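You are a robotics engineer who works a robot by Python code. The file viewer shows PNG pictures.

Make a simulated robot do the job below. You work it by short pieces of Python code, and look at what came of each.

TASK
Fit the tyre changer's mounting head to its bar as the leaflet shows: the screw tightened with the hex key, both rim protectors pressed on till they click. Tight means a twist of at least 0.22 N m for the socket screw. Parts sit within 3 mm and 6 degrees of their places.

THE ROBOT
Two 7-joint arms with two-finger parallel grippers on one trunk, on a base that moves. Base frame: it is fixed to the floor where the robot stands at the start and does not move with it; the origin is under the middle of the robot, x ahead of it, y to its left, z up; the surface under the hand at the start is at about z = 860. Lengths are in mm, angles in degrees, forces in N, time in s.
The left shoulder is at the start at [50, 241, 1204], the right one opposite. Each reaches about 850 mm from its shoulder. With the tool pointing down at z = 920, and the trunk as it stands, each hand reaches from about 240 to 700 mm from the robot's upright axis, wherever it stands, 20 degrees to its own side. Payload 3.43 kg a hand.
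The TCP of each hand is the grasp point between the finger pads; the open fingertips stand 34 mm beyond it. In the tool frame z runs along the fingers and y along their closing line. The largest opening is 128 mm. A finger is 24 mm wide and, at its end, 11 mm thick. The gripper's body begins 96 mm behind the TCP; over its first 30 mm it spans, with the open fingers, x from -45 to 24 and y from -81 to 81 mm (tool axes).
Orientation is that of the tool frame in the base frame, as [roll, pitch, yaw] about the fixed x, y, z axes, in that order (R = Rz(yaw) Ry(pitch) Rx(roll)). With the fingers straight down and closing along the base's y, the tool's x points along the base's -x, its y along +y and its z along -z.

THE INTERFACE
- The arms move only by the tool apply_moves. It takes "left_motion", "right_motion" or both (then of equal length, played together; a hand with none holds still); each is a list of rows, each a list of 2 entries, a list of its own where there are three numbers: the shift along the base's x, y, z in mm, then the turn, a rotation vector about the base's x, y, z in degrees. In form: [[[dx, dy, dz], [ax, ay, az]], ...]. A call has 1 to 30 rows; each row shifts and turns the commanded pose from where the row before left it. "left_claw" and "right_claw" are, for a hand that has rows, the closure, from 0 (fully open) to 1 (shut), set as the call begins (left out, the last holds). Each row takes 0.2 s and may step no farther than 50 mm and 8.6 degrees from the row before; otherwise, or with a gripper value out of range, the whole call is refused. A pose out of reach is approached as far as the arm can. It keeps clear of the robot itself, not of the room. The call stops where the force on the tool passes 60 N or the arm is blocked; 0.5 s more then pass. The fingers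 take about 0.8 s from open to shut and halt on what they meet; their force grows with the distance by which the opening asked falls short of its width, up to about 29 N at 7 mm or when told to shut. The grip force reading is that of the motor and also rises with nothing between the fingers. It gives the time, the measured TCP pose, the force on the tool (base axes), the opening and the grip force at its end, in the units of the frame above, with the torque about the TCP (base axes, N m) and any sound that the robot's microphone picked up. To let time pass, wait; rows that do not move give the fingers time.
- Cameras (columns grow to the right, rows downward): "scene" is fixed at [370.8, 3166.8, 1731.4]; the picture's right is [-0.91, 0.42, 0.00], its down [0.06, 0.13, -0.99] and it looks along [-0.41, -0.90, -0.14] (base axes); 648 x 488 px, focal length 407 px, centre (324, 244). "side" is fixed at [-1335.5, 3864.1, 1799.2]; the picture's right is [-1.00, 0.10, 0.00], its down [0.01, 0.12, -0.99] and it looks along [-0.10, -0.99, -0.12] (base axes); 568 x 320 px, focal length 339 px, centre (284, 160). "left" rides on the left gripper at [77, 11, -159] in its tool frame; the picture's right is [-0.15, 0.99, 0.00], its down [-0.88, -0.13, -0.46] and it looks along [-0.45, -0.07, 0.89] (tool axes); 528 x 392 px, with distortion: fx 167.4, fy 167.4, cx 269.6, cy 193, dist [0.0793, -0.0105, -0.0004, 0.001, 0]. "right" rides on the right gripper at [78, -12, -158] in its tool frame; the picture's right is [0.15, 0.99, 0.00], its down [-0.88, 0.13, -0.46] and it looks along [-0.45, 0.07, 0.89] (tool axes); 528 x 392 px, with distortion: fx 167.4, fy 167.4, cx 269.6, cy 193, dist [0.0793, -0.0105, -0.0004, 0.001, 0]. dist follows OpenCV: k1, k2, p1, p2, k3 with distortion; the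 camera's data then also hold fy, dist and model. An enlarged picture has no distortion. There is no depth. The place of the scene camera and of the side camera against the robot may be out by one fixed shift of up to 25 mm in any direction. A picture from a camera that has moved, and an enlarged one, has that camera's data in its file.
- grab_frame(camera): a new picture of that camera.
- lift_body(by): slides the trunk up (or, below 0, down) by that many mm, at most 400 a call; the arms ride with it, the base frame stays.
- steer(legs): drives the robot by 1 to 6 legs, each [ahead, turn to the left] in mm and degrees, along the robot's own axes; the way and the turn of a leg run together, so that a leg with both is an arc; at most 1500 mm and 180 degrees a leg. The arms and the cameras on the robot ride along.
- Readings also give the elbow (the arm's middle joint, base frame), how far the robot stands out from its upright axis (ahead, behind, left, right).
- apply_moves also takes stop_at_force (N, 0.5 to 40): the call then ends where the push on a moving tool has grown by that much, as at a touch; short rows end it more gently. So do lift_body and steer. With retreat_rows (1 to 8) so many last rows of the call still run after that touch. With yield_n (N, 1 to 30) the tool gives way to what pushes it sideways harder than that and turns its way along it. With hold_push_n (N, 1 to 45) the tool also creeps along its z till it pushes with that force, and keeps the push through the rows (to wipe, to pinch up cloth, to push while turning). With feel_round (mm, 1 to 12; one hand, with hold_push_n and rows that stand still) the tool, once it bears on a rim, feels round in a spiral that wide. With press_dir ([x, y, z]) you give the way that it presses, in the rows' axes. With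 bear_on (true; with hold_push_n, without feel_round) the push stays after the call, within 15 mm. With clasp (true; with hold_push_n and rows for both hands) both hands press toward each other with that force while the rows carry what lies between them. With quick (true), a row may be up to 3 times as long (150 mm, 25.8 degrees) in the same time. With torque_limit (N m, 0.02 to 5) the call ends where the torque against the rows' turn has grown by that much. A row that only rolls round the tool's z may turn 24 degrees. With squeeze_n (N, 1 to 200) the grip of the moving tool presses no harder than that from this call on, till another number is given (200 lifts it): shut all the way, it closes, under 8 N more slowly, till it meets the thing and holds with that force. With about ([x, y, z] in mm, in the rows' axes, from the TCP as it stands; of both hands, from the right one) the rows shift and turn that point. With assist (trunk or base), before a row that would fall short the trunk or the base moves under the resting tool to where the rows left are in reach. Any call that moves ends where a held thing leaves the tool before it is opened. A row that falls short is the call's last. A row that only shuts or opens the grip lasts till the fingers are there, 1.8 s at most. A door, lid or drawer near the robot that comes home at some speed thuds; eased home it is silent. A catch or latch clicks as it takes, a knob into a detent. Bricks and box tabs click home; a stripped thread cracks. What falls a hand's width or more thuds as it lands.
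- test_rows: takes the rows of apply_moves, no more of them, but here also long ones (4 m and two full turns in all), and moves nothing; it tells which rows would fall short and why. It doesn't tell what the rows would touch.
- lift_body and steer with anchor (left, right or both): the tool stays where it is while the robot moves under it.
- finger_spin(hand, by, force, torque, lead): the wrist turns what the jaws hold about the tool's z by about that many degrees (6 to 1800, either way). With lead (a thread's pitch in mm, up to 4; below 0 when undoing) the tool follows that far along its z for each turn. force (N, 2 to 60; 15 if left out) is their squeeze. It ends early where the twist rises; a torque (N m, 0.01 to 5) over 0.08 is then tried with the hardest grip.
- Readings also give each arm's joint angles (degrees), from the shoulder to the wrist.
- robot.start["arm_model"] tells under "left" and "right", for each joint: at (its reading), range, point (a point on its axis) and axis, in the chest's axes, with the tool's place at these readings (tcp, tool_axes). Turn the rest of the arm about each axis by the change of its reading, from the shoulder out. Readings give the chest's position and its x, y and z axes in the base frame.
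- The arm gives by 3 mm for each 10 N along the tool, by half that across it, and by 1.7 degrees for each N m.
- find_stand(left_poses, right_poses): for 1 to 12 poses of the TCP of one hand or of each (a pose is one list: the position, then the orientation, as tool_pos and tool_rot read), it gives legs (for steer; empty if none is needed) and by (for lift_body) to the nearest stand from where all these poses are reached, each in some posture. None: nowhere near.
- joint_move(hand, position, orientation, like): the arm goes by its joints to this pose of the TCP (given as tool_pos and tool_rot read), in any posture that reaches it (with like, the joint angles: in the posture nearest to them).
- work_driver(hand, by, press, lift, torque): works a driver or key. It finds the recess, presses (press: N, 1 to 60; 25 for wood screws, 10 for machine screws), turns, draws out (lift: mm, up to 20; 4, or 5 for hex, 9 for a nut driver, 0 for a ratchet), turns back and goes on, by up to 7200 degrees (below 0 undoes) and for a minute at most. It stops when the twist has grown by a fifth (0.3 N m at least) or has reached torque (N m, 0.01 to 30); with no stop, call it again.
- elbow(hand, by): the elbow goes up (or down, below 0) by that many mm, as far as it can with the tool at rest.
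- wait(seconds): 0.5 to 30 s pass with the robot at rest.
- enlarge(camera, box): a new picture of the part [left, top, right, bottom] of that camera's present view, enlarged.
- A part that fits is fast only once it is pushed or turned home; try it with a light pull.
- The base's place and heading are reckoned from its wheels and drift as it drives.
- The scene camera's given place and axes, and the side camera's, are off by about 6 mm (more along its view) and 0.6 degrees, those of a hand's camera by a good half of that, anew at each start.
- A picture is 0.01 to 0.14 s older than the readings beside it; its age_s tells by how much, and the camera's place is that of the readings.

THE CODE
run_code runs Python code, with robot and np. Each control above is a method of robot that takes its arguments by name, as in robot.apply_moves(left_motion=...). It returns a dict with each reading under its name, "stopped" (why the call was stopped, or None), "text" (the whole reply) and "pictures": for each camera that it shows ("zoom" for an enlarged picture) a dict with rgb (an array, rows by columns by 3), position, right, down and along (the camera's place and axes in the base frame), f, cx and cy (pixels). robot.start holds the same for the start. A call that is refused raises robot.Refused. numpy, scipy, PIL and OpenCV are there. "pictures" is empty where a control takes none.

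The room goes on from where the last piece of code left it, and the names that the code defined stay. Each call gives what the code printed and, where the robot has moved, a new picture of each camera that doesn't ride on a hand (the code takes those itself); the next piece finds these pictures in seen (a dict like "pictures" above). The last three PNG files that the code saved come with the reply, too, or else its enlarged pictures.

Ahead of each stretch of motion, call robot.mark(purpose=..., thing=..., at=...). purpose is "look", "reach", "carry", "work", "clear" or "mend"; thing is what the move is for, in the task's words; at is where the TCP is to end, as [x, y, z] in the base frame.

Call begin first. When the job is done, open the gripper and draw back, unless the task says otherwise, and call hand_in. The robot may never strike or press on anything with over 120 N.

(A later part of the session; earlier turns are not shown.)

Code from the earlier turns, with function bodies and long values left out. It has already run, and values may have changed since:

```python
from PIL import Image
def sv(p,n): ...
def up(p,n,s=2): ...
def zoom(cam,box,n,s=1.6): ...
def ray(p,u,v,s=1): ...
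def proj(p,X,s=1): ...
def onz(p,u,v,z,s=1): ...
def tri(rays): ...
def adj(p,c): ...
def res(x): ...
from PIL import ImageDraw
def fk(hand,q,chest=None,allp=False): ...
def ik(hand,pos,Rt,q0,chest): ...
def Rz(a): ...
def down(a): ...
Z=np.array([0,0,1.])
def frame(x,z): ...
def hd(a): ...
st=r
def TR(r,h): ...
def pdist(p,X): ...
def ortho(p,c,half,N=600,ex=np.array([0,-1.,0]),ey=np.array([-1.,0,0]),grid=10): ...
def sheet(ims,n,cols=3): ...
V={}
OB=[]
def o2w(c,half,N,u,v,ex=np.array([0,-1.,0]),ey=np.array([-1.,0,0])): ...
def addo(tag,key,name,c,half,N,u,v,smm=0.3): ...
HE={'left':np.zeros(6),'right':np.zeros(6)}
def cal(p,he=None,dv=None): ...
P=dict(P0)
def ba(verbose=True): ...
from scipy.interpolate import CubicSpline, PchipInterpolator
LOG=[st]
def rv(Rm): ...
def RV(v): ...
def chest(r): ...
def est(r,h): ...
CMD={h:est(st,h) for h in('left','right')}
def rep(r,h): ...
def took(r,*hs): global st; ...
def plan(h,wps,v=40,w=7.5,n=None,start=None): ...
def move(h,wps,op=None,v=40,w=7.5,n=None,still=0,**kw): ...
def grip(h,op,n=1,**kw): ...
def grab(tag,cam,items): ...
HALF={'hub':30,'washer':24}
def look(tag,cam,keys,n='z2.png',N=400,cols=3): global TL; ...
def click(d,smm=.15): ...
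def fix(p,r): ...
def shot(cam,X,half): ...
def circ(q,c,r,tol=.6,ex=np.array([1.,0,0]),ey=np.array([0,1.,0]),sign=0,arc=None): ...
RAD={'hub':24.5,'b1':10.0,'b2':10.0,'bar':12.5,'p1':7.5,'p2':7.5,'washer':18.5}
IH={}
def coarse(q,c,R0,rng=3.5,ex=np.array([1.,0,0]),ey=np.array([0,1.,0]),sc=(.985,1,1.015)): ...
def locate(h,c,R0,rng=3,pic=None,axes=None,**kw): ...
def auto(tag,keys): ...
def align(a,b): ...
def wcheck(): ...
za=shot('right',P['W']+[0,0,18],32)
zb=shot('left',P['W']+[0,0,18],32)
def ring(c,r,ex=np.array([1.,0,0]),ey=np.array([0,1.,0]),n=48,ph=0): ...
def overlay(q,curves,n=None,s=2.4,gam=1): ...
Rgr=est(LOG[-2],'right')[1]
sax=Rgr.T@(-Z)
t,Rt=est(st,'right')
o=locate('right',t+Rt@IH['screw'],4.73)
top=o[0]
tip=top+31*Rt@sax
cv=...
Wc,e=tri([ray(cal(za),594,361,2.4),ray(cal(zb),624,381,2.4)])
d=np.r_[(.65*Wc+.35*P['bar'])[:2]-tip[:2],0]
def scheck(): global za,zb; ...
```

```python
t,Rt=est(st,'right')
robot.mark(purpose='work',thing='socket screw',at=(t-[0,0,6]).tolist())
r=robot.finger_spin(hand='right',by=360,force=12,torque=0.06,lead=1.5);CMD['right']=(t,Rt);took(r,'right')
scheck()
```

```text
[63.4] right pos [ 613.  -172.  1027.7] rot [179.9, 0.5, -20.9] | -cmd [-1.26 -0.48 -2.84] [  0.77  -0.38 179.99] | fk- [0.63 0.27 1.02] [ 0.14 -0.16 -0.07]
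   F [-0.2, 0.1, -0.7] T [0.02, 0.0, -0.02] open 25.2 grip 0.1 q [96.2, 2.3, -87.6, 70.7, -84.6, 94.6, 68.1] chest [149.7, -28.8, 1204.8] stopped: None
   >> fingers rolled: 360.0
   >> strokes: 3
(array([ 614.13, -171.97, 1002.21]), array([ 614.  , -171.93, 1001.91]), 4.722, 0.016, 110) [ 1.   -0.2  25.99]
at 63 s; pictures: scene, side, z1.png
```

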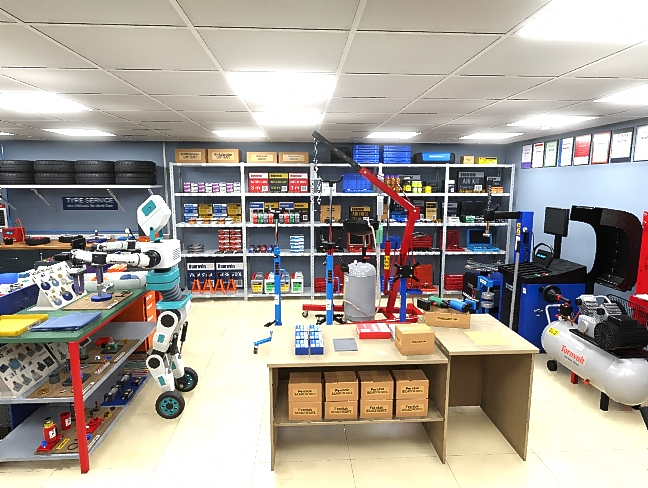

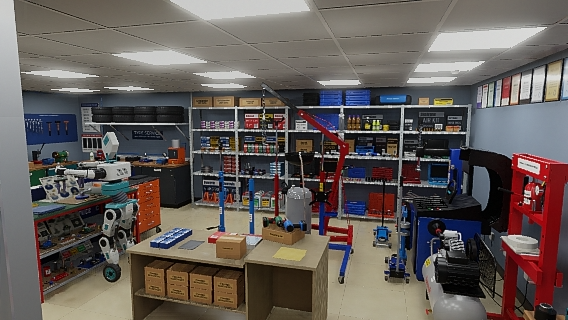

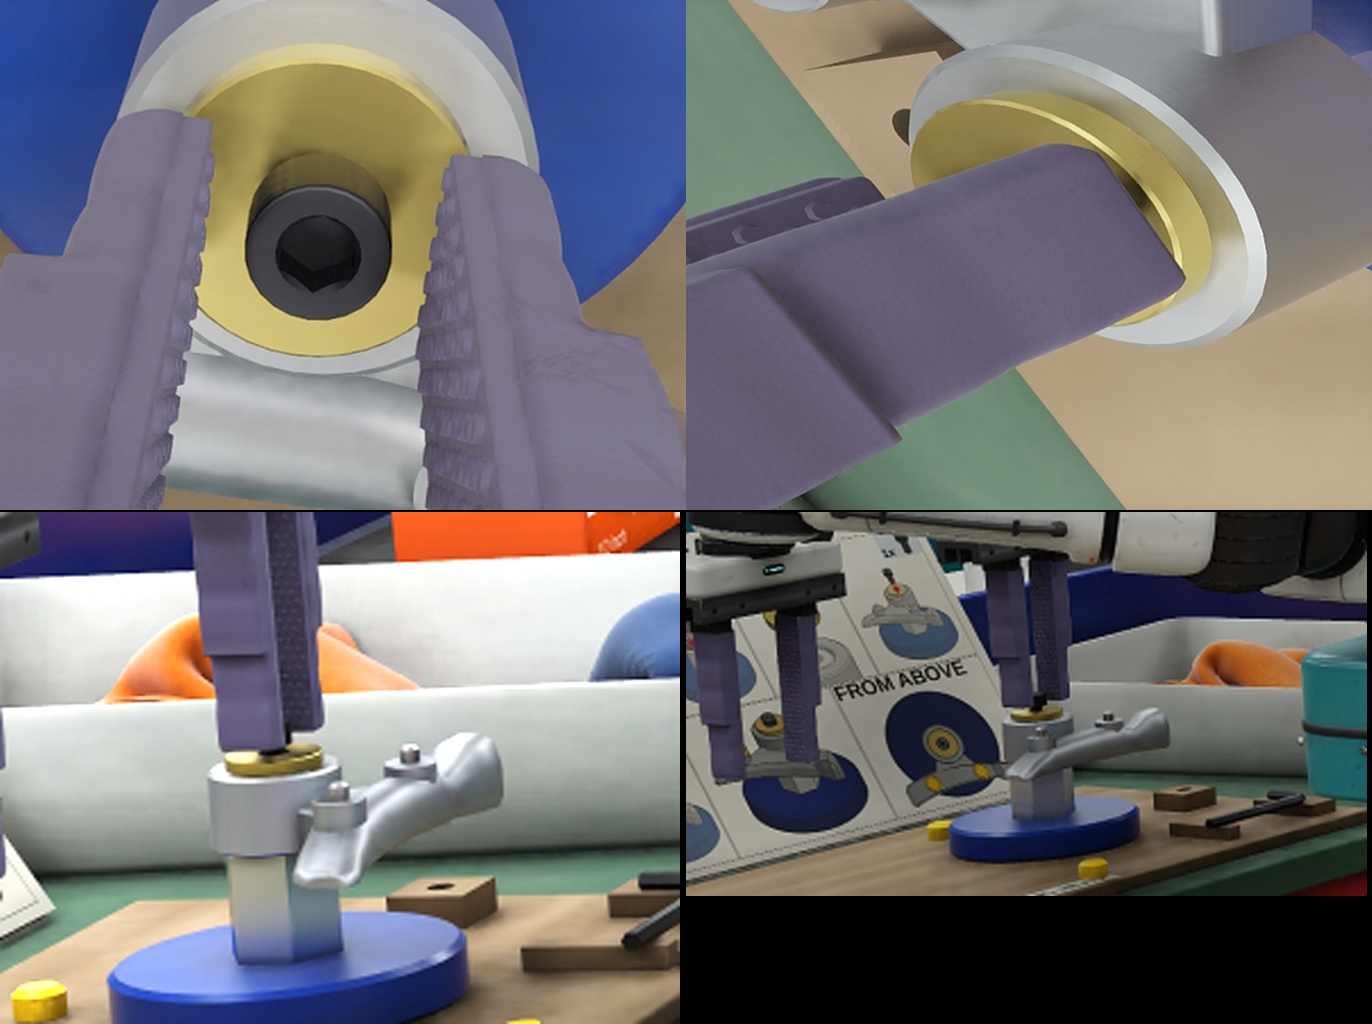

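```python
print(grab('R4','right',{k:(P[k],20) for k in('p2','C','D','B1','B2')}))
for k in('p2','B1','B2'):
    if ('R4',k) in V:print(k,P[k],locate('right',P[k],RAD[k],pic=V['R4',k]))
print(locate('right',P['W'],18.5,rng=1.5))
r=robot.finger_spin(hand='right',by=1300,force=12,torque=0.06,lead=1.5);took(r,'right')
scheck()
```

```text
['p2', 'C', 'B1', 'B2']
p2 [ 713.54 -204.17  885.36] (array([ 714.06, -203.39,  885.36]), array([ 714.09, -203.41,  884.97]), 7.49, 0.009, 120)
B1 [ 585.49 -120.71  976.14] (array([ 586.31, -120.17,  976.14]), array([ 585.02, -119.27,  973.48]), 9.878, 0.05, 92)
B2 [ 561.03 -183.32  975.74] (array([ 563.57, -184.65,  975.74]), array([ 561.93, -184.54,  972.98]), 9.873, 0.069, 80)
(array([ 613.3 , -171.34,  988.2 ]), array([ 612.83, -171.2 ,  986.96]), 18.388, 0.03, 73)
[113.3] right pos [ 614.5 -172.5 1023.2] rot [-179.4, 0.3, 32.8] | -cmd [ 0.24 -0.98 -7.34] [  -0.52    0.88 -126.31] | fk- [-0.49  0.35  0.32] [ 0.1   0.01 -0.08]
   F [-0.1, 0.4, 0.2] T [0.03, -0.01, 0.01] open 25.3 grip 0.0 q [94.9, 2.3, -86.7, 70.5, -85.8, 95.0, 14.2] chest [149.7, -28.8, 1204.8] stopped: the twist at the wrist rose to the torque asked for
   >> fingers rolled: 1080.0
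   >> strokes: 8
   >> stopped: the twist at the wrist rose to the torque asked for
(array([ 614.  , -171.89,  997.37]), array([ 613.98, -171.9 ,  997.32]), 4.729, 0.018, 115) [ 0.15 -0.21 26.  ]
at 113 s; pictures: scene, side, z1.png
```

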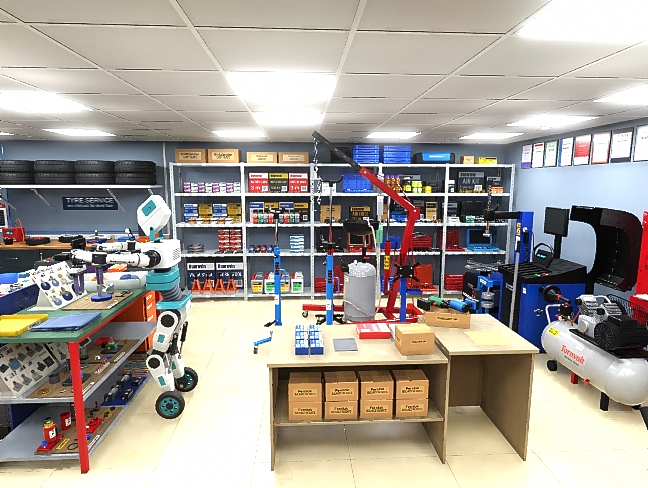

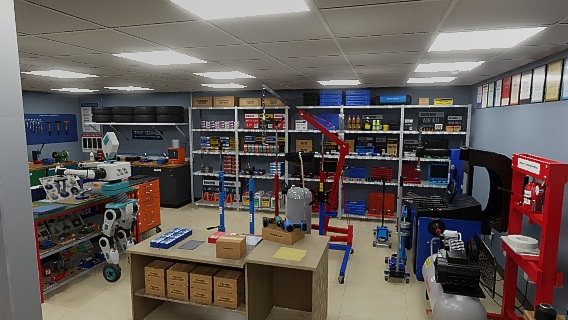

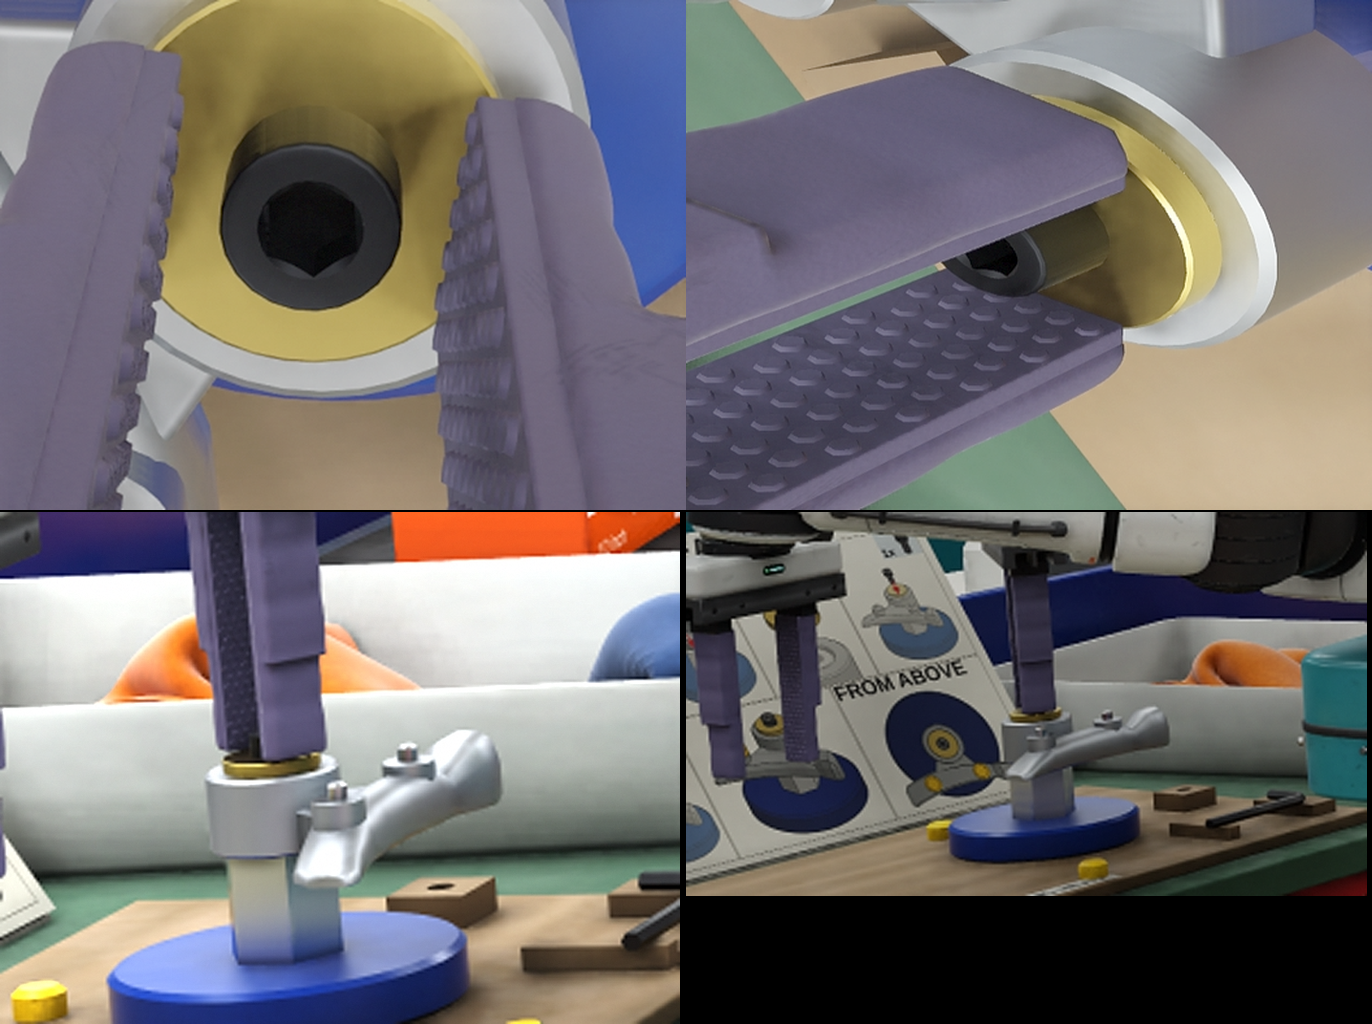

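```python
P['S']=np.array([613.9,-171.95,997.4]);RAD['S']=4.73;HALF['S']=10
def gam(im,g=.5):return Image.fromarray((255*(np.array(im)/255.)**g).astype(np.uint8))
zs_=shot('right',P['S'],10);o=locate('right',P['S'],4.73,pic=zs_);print(o)
zl_=shot('left',P['S'],10)
sheet([gam(ortho(cal(zs_),o[0],9,600,grid=0)),gam(ortho(cal(zl_),o[0],9,600,grid=0))],'z1.png')
ims=[]
for h in('left','right'):
    for k in('B1','B2'):
        z=shot(h,P[k],18);print(h,k,P[k],locate(h,P[k],10,pic=z));ims.append(ortho(cal(z),P[k],16,320))
sheet(ims,'z2.png',4)
sheet([gam(ortho(cal(V[tg_,'key']),P['dot'],65,650,-hd(69),-hd(-21)),.7) for tg_ in('L5','R3')],'z3.png');print(P['dot'])
```

```text
(array([ 614.01, -171.88,  997.4 ]), array([ 613.99, -171.89,  997.35]), 4.729, 0.016, 116)
left B1 [ 585.49 -120.71  976.14] (array([ 585.71, -120.96,  976.14]), array([ 585.59, -121.29,  975.8 ]), 9.983, 0.015, 111)
left B2 [ 561.03 -183.32  975.74] (array([ 561.5 , -184.39,  975.74]), array([ 561.51, -184.35,  975.77]), 10.002, 0.018, 104)
right B1 [ 585.49 -120.71  976.14] (array([ 586.1 , -120.34,  976.14]), array([ 585.92, -120.33,  975.73]), 9.981, 0.013, 106)
right B2 [ 561.03 -183.32  975.74] (array([ 562.68, -183.66,  975.74]), array([ 564.33, -182.81,  978.75]), 10.145, 0.046, 94)
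[ 457.88 -218.99  891.62]
at 113 s; pictures: z1.png, z2.png, z3.png
```

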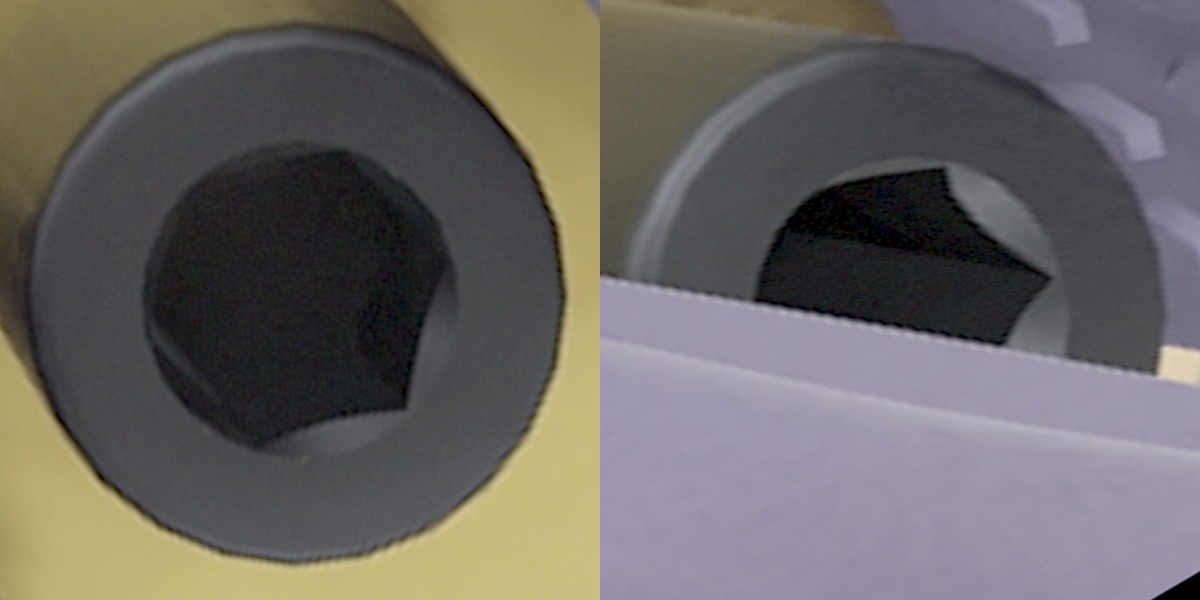

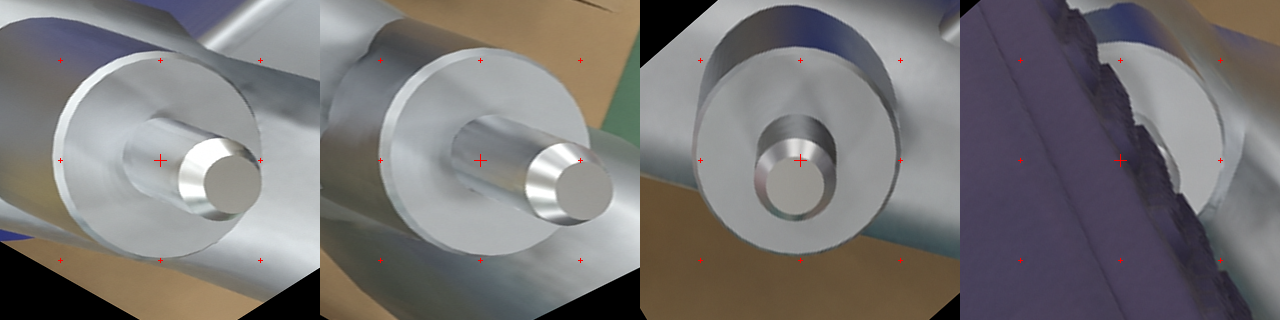

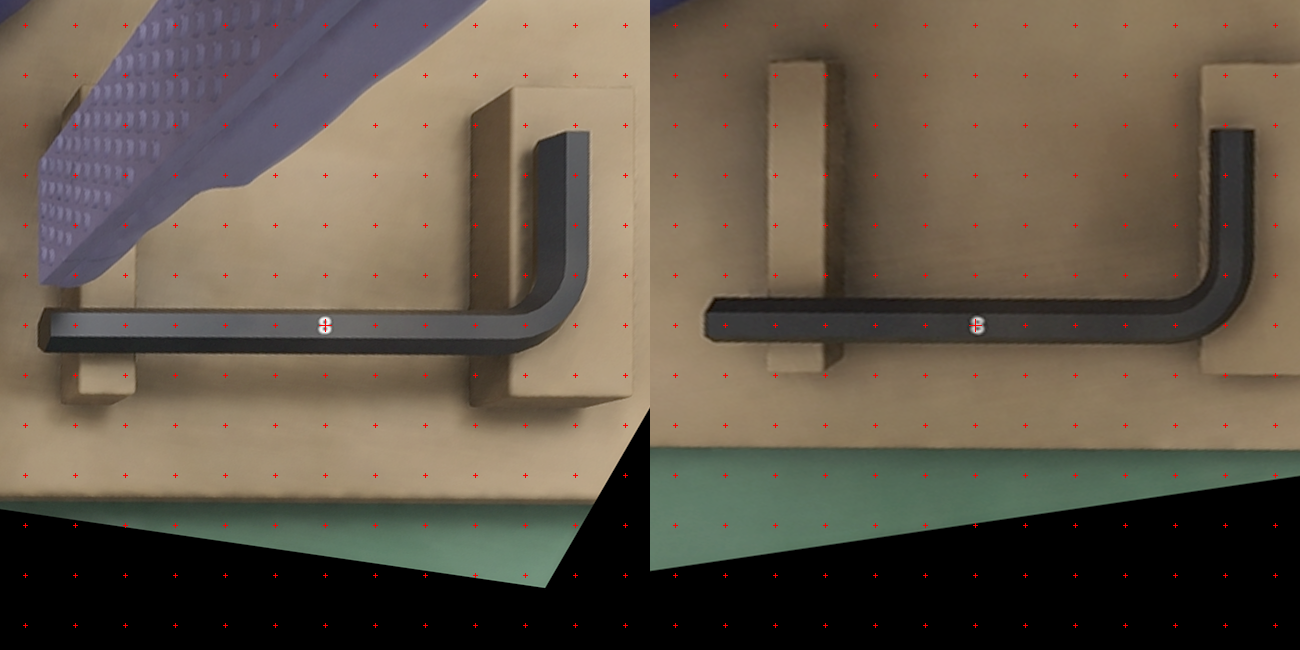

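```python
kn=hd(-21.2);kl=hd(68.8)
K=P['dot']-[0,0,4]-8.7*kl
Rk=frame(-kl,-Z*np.cos(np.pi/6)+kn*.5)
def rows_from(ps,Rs):return [[(ps[i+1]-ps[i]).tolist(),rv(Rs[i+1]@Rs[i].T).tolist()] for i in range(len(ps)-1)]
def ease(N,k=2.5):
    wt=np.minimum(1,np.minimum(np.arange(1,N+1),np.arange(N,0,-1))/k);return np.r_[0,np.cumsum(wt)]/wt.sum()
def yt(yaw,tilt):return down(yaw)@RV([tilt,0,0])
print(rv(yt(68.8,30)@Rk.T),rv(yt(68.8,-30)@Rk.T))
t,Rt=est(st,'right');y0=st['right_tool_rot'][2]-180
pre=K-62*Rk[:,2];u=ease(30,2)
fp=PchipInterpolator([0,.1,.25,.65,.85,1],np.array([t,t+[0,0,22],t+[-20,-4,40],[470,-215,1055],pre-45*Rk[:,2]+[15,-5,0],pre]))
sg=1 if np.linalg.norm(rv(yt(68.8,30)@Rk.T))<1 else -1
ft=PchipInterpolator([0,.3,1],[0,0,30*sg]);e0=rv(Rt@yt(y0,0).T)
Rs=[RV(e0*(1-s))@yt(y0+(68.8-y0)*s,ft(s)) for s in u]
rowsK=rows_from(fp(u),Rs);print(max(np.linalg.norm(r[1]) for r in rowsK),pre)
print(robot.test_rows(right_motion=rowsK)['text'])
print(robot.test_rows(right_motion=rows_from(np.r_[fp(u[::2]),[K-27*Rk[:,2]]],Rs[::2]+[Rk]))['text'])
```

```text
[-0.  0. -0.] [21.7  55.94  0.  ]
7.8494070450294675 [ 425.83 -215.89  941.31]
every row is in reach
every row is in reach
at 113 s; pictures: scene, side
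```

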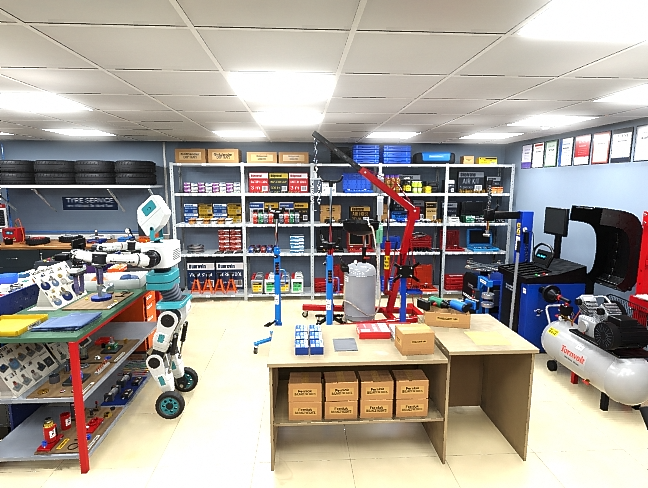

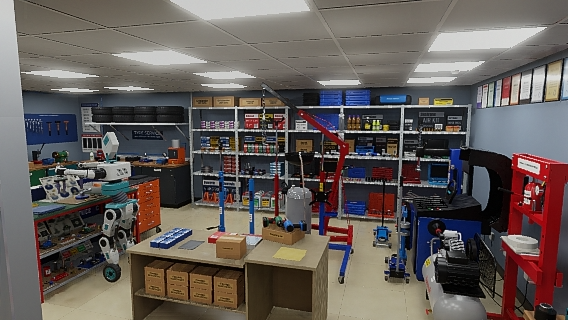

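```python
pre=K-55*Rk[:,2]
fp=PchipInterpolator([0,.1,.25,.65,.85,1],np.array([t,t+[0,0,22],t+[-20,-4,38],[478,-215,1050],pre+[6,-1,45],pre]))
rowsK=rows_from(fp(u),Rs)
robot.mark(purpose='reach',thing='hex key',at=(K-27*Rk[:,2]).tolist())
r=robot.apply_moves(right_motion=rowsK);CMD['right']=(pre,Rk);took(r,'right')
look('R5','right',['dot','A','p1','B'])
grab('R5','right',{'key':(P['dot']+[8,0,0],62)})
ims=[gam(ortho(cal(V['R5','key']),P['dot'],65,650,-hd(68.8),-hd(-21.2)),.7)]
zl_=shot('left',P['S'],10);SL=locate('left',P['S'],4.73,pic=zl_);print(SL);ims.append(gam(ortho(cal(zl_),SL[0],9,650,grid=0)))
sheet(ims,'z3.png')
```

```text
[119.8] right pos [ 428.2 -217.3  935.1] rot [-149.7, 0.1, -111.0] | -cmd [-0.89 -0.15 -0.15] [-0.01 -0.32  0.2 ] | fk- [ 0.84  0.22 -0.16] [-0.03  0.07  0.04]
   F [0.7, 0.5, 0.1] T [-0.01, 0.03, 0.03] open 25.3 grip 0.2 q [99.4, 17.8, -114.1, 141.1, -126.2, 87.5, -142.2] chest [148.9, -28.0, 1206.5] stopped: None
   >> right joints allow a turn about the tool's z of: [340.0, -60.0]
['dot', 'A', 'p1', 'B']
cam in tool [  75.46  -10.17 -158.8 ] [-0.05  0.08  0.02]
(array([ 613.83, -172.04,  997.4 ]), array([ 613.67, -172.9 ,  996.77]), 4.713, 0.027, 102)
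at 120 s; pictures: scene, side, z2.png, z1.png, z3.png
```

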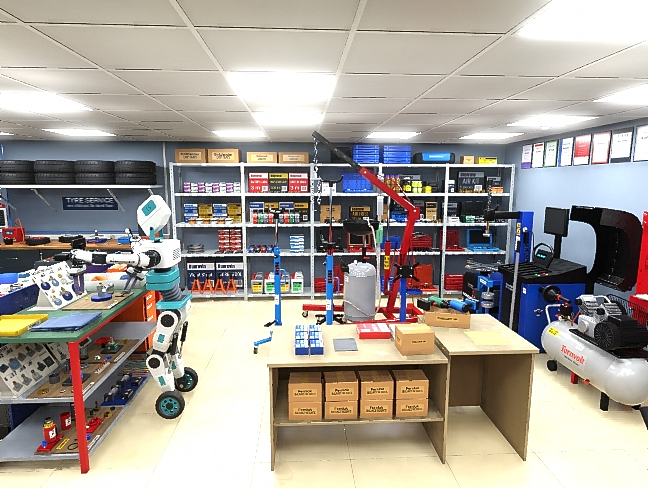

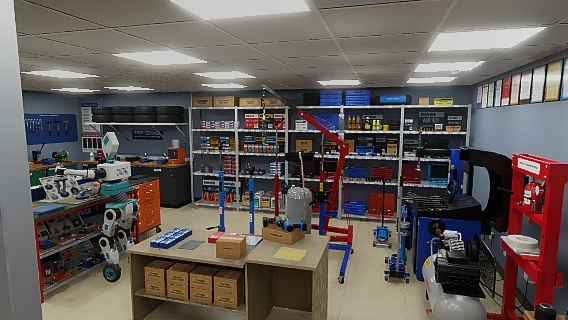

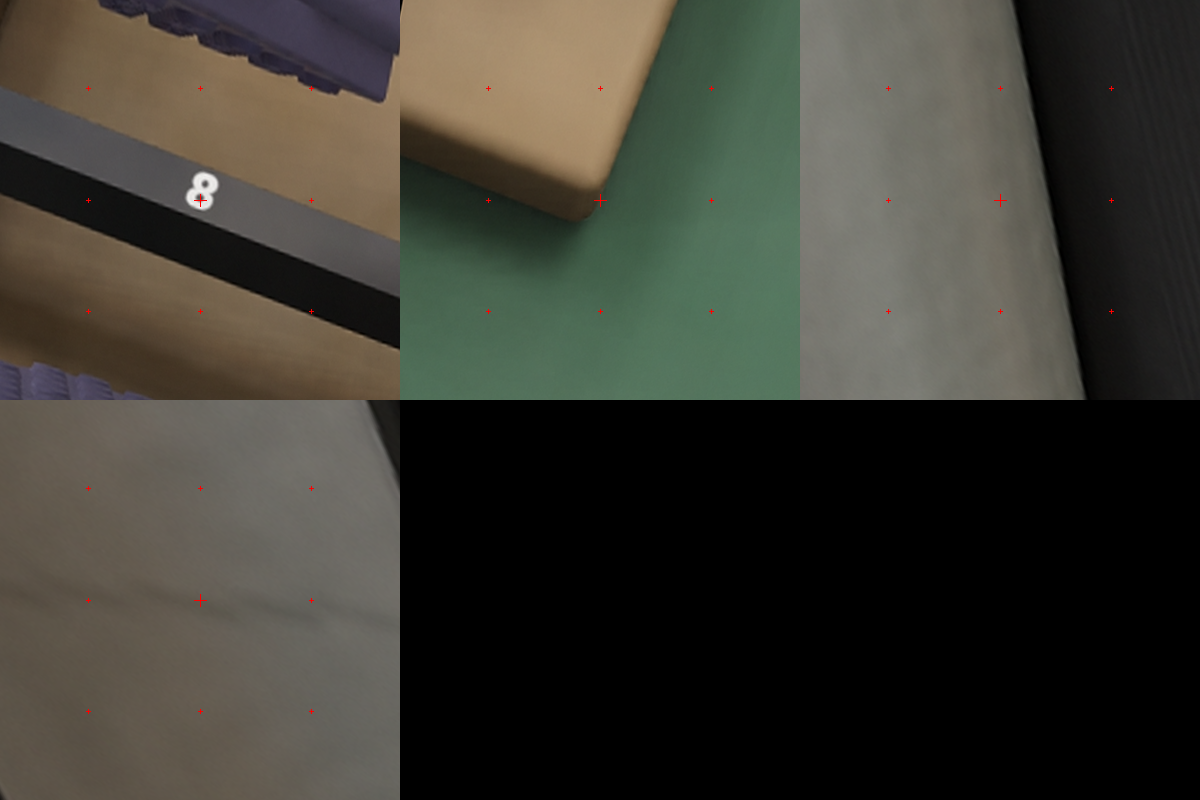

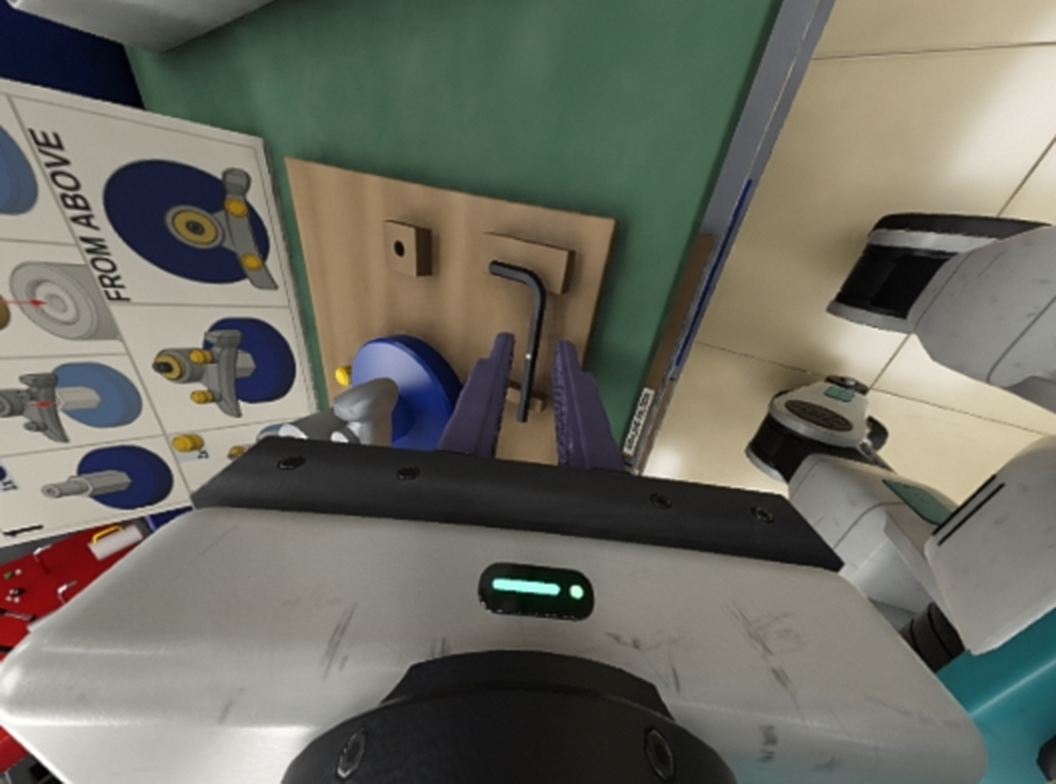

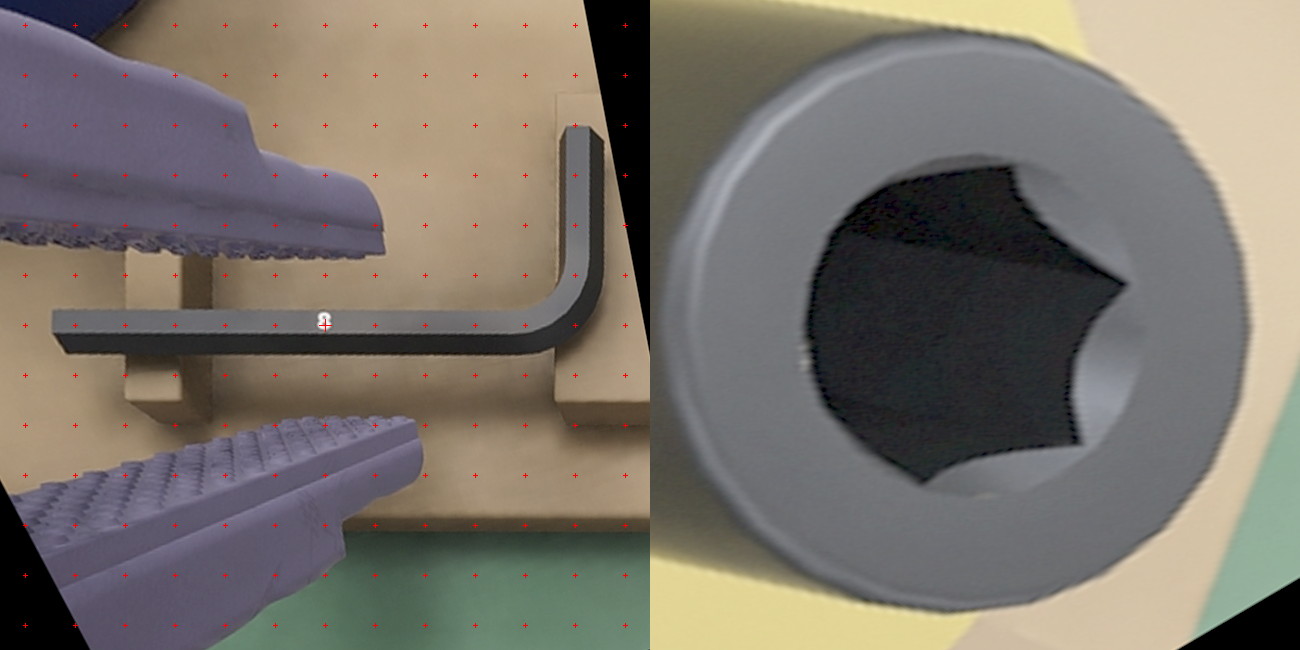

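```python
K2=K+.7*kn;CMD['right']=est(st,'right')
r=move('right',[(K2-27*Rk[:,2],Rk)],op=15,v=6,stop_at_force=5)
t,Rt=est(st,'right');print(Rt.T@(K2-t))
def keymodel(c,a,s):
    # c: crossing of the two arms' axes, a: along the long arm, s: toward the short tip
    u_=np.cross(s,a);cv=[];R_=4.62
    for k in range(6):
        th=np.radians(60*k);i,o=R_*np.cos(th),R_*np.sin(th)
        cv.append(([c+39*s+i*a+o*u_,c+13*s+i*a+o*u_],'lime'));cv.append(([c+105.3*a+i*s+o*u_,c+13*a+i*s+o*u_],'lime'))
    cv.append((ring(c+39*s,R_,a,u_,6),'red'));cv.append((ring(c+105.3*a,R_,s,u_,6),'red'));return cv
KC=K2-42*kl
z=shot('right',KC+30*kl+10*kn,50);overlay(cal(z),keymodel(KC,kl,kn),'z1.png',gam=.7)
up(shot('scene',K+[0,0,10],70),'z2.png')
```

```text
[121.4] right pos [ 442.4 -223.1  910.9] rot [-150.2, -0.1, -111.4] | -cmd [-0.4  -0.63 -0.1 ] [-0.02  0.22 -0.2 ] | fk- [ 0.37  0.01 -0.04] [ 0.1   0.01 -0.1 ]
   F [0.2, -0.1, 0.7] T [-0.02, -0.04, -0.03] open 15.4 grip 0.0 q [97.1, 18.3, -117.6, 137.2, -130.1, 84.5, -143.8] chest [148.8, -28.0, 1206.6] stopped: None
   >> right joints allow a turn about the tool's z of: [350.0, -60.0]
[-0.74 -0.14 26.88]
at 121 s; pictures: scene, side, z1.png, z2.png
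```

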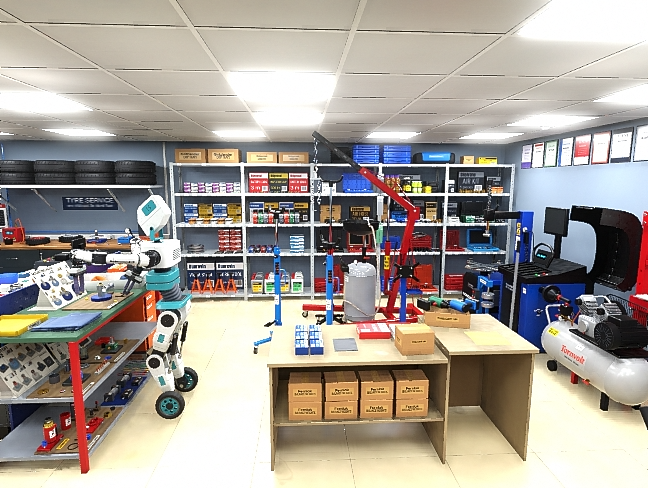

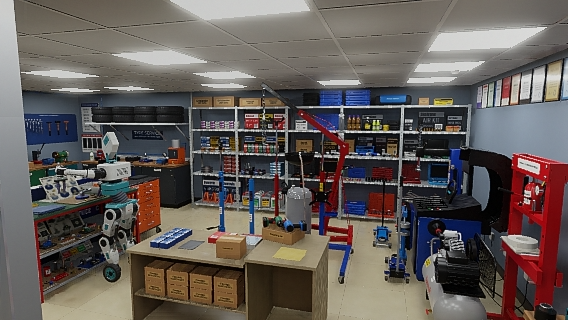

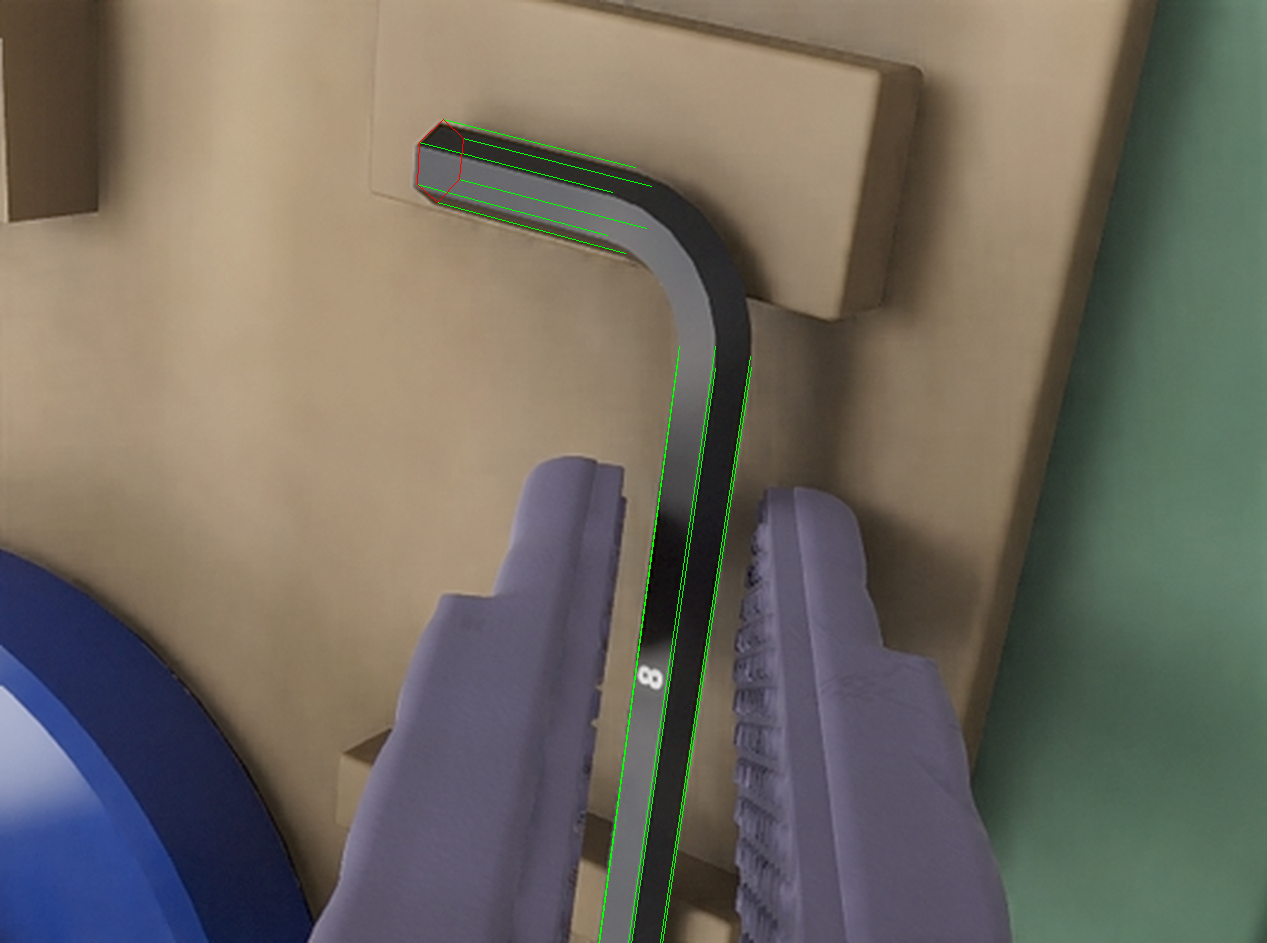

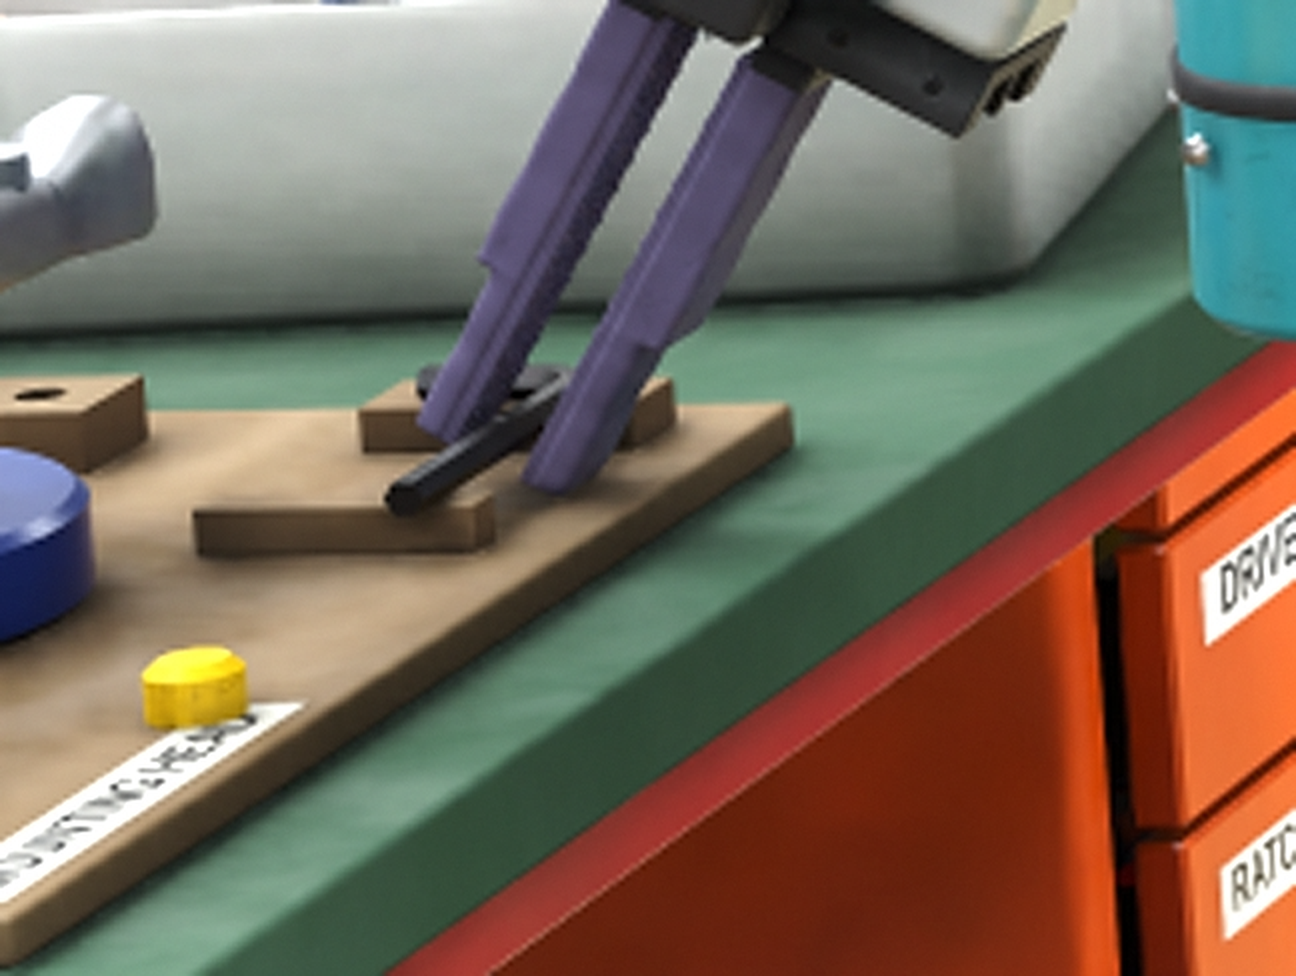

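```python
r=grip('right',0,squeeze_n=200)
t,Rt=est(st,'right');GK=(t,Rt);KT=[Rt.T@(KC-t),Rt.T@kl,Rt.T@kn];print(KT)
def keyw():
    t,Rt=est(st,'right');return t+Rt@KT[0],Rt@KT[1],Rt@KT[2]
z=shot('right',KC+30*kl+10*kn,50);overlay(cal(z),keymodel(*keyw()),'z1.png',gam=.7)
def keypose(tip,adeg):
    a=hd(adeg);s=-Z;Rw=np.c_[a,s,np.cross(a,s)]@np.c_[KT[1],KT[2],np.cross(KT[1],KT[2])].T
    return np.array(tip)-Rw@(KT[0]+39.2*KT[2]),Rw
pw,Rw=keypose(P['S']+[0,0,9],-15.4);print(pw,Rw,rv(Rw@Rt.T))
def carry_path(T0,T1,N=26):
    tipT=KT[0]+39.2*KT[2];a0=T0[0]+T0[1]@tipT;a1=T1[0]+T1[1]@tipT;u=ease(N)
    f=PchipInterpolator([0,.14,.5,.8,1],np.array([a0,a0+[0,0,40],a0+[25,5,140],a1+[-40,-30,22],a1]))
    g_=PchipInterpolator([0,.1,.9,1],[0,0,.97,1]);w=rv(T1[1]@T0[1].T)
    Rs=[RV(w*g_(s))@T0[1] for s in u];return np.array([f(s)-Rm@tipT for s,Rm in zip(u,Rs)]),Rs
ps,Rs=carry_path(GK,(pw,Rw));rowsC=rows_from(ps,Rs);print(max(np.linalg.norm(r[1]) for r in rowsC),max(np.linalg.norm(r[0]) for r in rowsC))
ex=[keypose(P['S']-[0,0,5],a) for a in(-15.4,-35,-55,-75)]
print(robot.test_rows(right_motion=rows_from(np.r_[ps,[e[0] for e in ex]],Rs+[e[1] for e in ex]))['text'])
q=st['right_joint angles']
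for p,Rm in list(zip(ps,Rs))[::2]:
    q,e=ik('right',p,Rm,q,chest(st));low=min([p+Rm@np.array([x,y,-96]) for x in(-45,24) for y in(-81,81)],key=lambda v:v[2])
    print(p,'long end',p+Rm@(KT[0]+105*KT[1]),'body',low,q.round(),fk('right',q,chest(st),True)[2][3].round())
```

```text
[122.0] right pos [ 442.5 -223.   911. ] rot [-150.2, -0.1, -111.4] | -cmd [-0.3  -0.53 -0.  ] [-0.02  0.22 -0.2 ] | fk- [-0.11 -0.19 -0.25] [ 0.09  0.1  -0.13]
   F [0.0, -0.1, 0.4] T [-0.03, -0.01, 0.0] open 6.6 grip 29.1 q [97.1, 18.3, -117.6, 137.2, -130.0, 84.5, -143.8] chest [148.9, -28.0, 1206.5] stopped: None
   >> right joints allow a turn about the tool's z of: [350.0, -60.0]
[array([41.19, -0.41, 27.09]), array([-1.,  0., -0.]), array([-0.  , -0.87,  0.5 ])]
[ 647.53 -205.34 1059.2 ] [[-0.96  0.13  0.23]
 [ 0.26  0.48  0.84]
 [ 0.    0.87 -0.5 ]] [ 86.6   43.56 -64.99]
8.227791225670394 21.10251045908733
every row is in reach
[ 442.45 -223.1   910.88] long end [ 478.17 -168.61  887.62] body [ 349.17 -138.    953.99] [  97.   18. -118.  137. -130.   85. -144.] [ 355. -456. 1233.]
[ 442.45 -223.1   925.01] long end [ 478.17 -168.61  901.75] body [ 349.17 -138.    968.13] [  99.   19. -116.  138. -127.   85. -145.] [ 353. -458. 1243.]
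[ 442.76 -223.08  948.81] long end [ 478.65 -168.62  925.76] body [ 324.45 -201.94  992.48] [ 102.   20. -112.  139. -122.   85. -146.] [ 346. -462. 1259.]
[ 447.82 -223.    979.87] long end [ 485.65 -168.91  959.15] body [ 332.13 -199.14 1028.85] [ 105.   24. -106.  138. -113.   83. -150.] [ 329. -477. 1275.]
[ 459.62 -223.88 1018.6 ] long end [ 501.31 -171.21 1002.08] body [ 349.78 -196.2  1077.96] [ 107.   30.  -98.  133. -100.   81. -155.] [ 305. -497. 1285.]
[ 476.75 -227.64 1056.05] long end [ 523.77 -178.25 1044.43] body [ 376.29 -197.81 1129.33] [ 107.   35.  -91.  125.  -87.   80. -159.] [ 285. -513. 1284.]
[ 497.14 -235.52 1082.78] long end [ 550.19 -191.74 1075.44] body [ 511.69 -332.94 1164.34] [ 105.   38.  -87.  115.  -77.   79. -162.] [ 272. -525. 1274.]
[ 519.57 -244.74 1092.24] long end [ 578.36 -208.61 1087.42] body [ 524.69 -358.61 1150.21] [ 101.   40.  -85.  106.  -68.   77. -162.] [ 266. -534. 1255.]
[ 548.21 -242.19 1094.77] long end [ 611.53 -214.72 1090.18] body [ 539.43 -365.37 1127.97] [  96.   40.  -83.   98.  -61.   74. -161.] [ 271. -533. 1236.]
[ 577.91 -232.51 1093.05] long end [ 644.06 -213.32 1086.69] body [ 553.38 -357.53 1104.02] [  92.   38.  -82.   90.  -56.   70. -158.] [ 281. -528. 1216.]
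[ 603.01 -223.45 1088.81] long end [ 670.42 -210.94 1079.65] body [ 564.08 -345.11 1082.85] [  87.   36.  -81.   85.  -51.   65. -155.] [ 289. -523. 1197.]
[ 621.75 -217.86 1080.91] long end [ 689.43 -209.69 1069.2 ] body [ 572.57 -334.76 1064.49] [  84.   35.  -80.   82.  -48.   62. -154.] [ 295. -518. 1181.]
[ 638.26 -209.91 1067.78] long end [ 705.9  -203.73 1054.69] body [ 584.12 -323.84 1046.73] [  82.   32.  -80.   78.  -47.   60. -155.] [ 304. -509. 1169.]
[ 647.53 -205.34 1059.2 ] long end [ 715.13 -199.83 1045.6 ] body [ 658.19 -336.35 1036.28] [  80.   30.  -80.   76.  -47.   59. -155.] [ 310. -502. 1162.]
at 122 s; pictures: scene, side, z1.png
```

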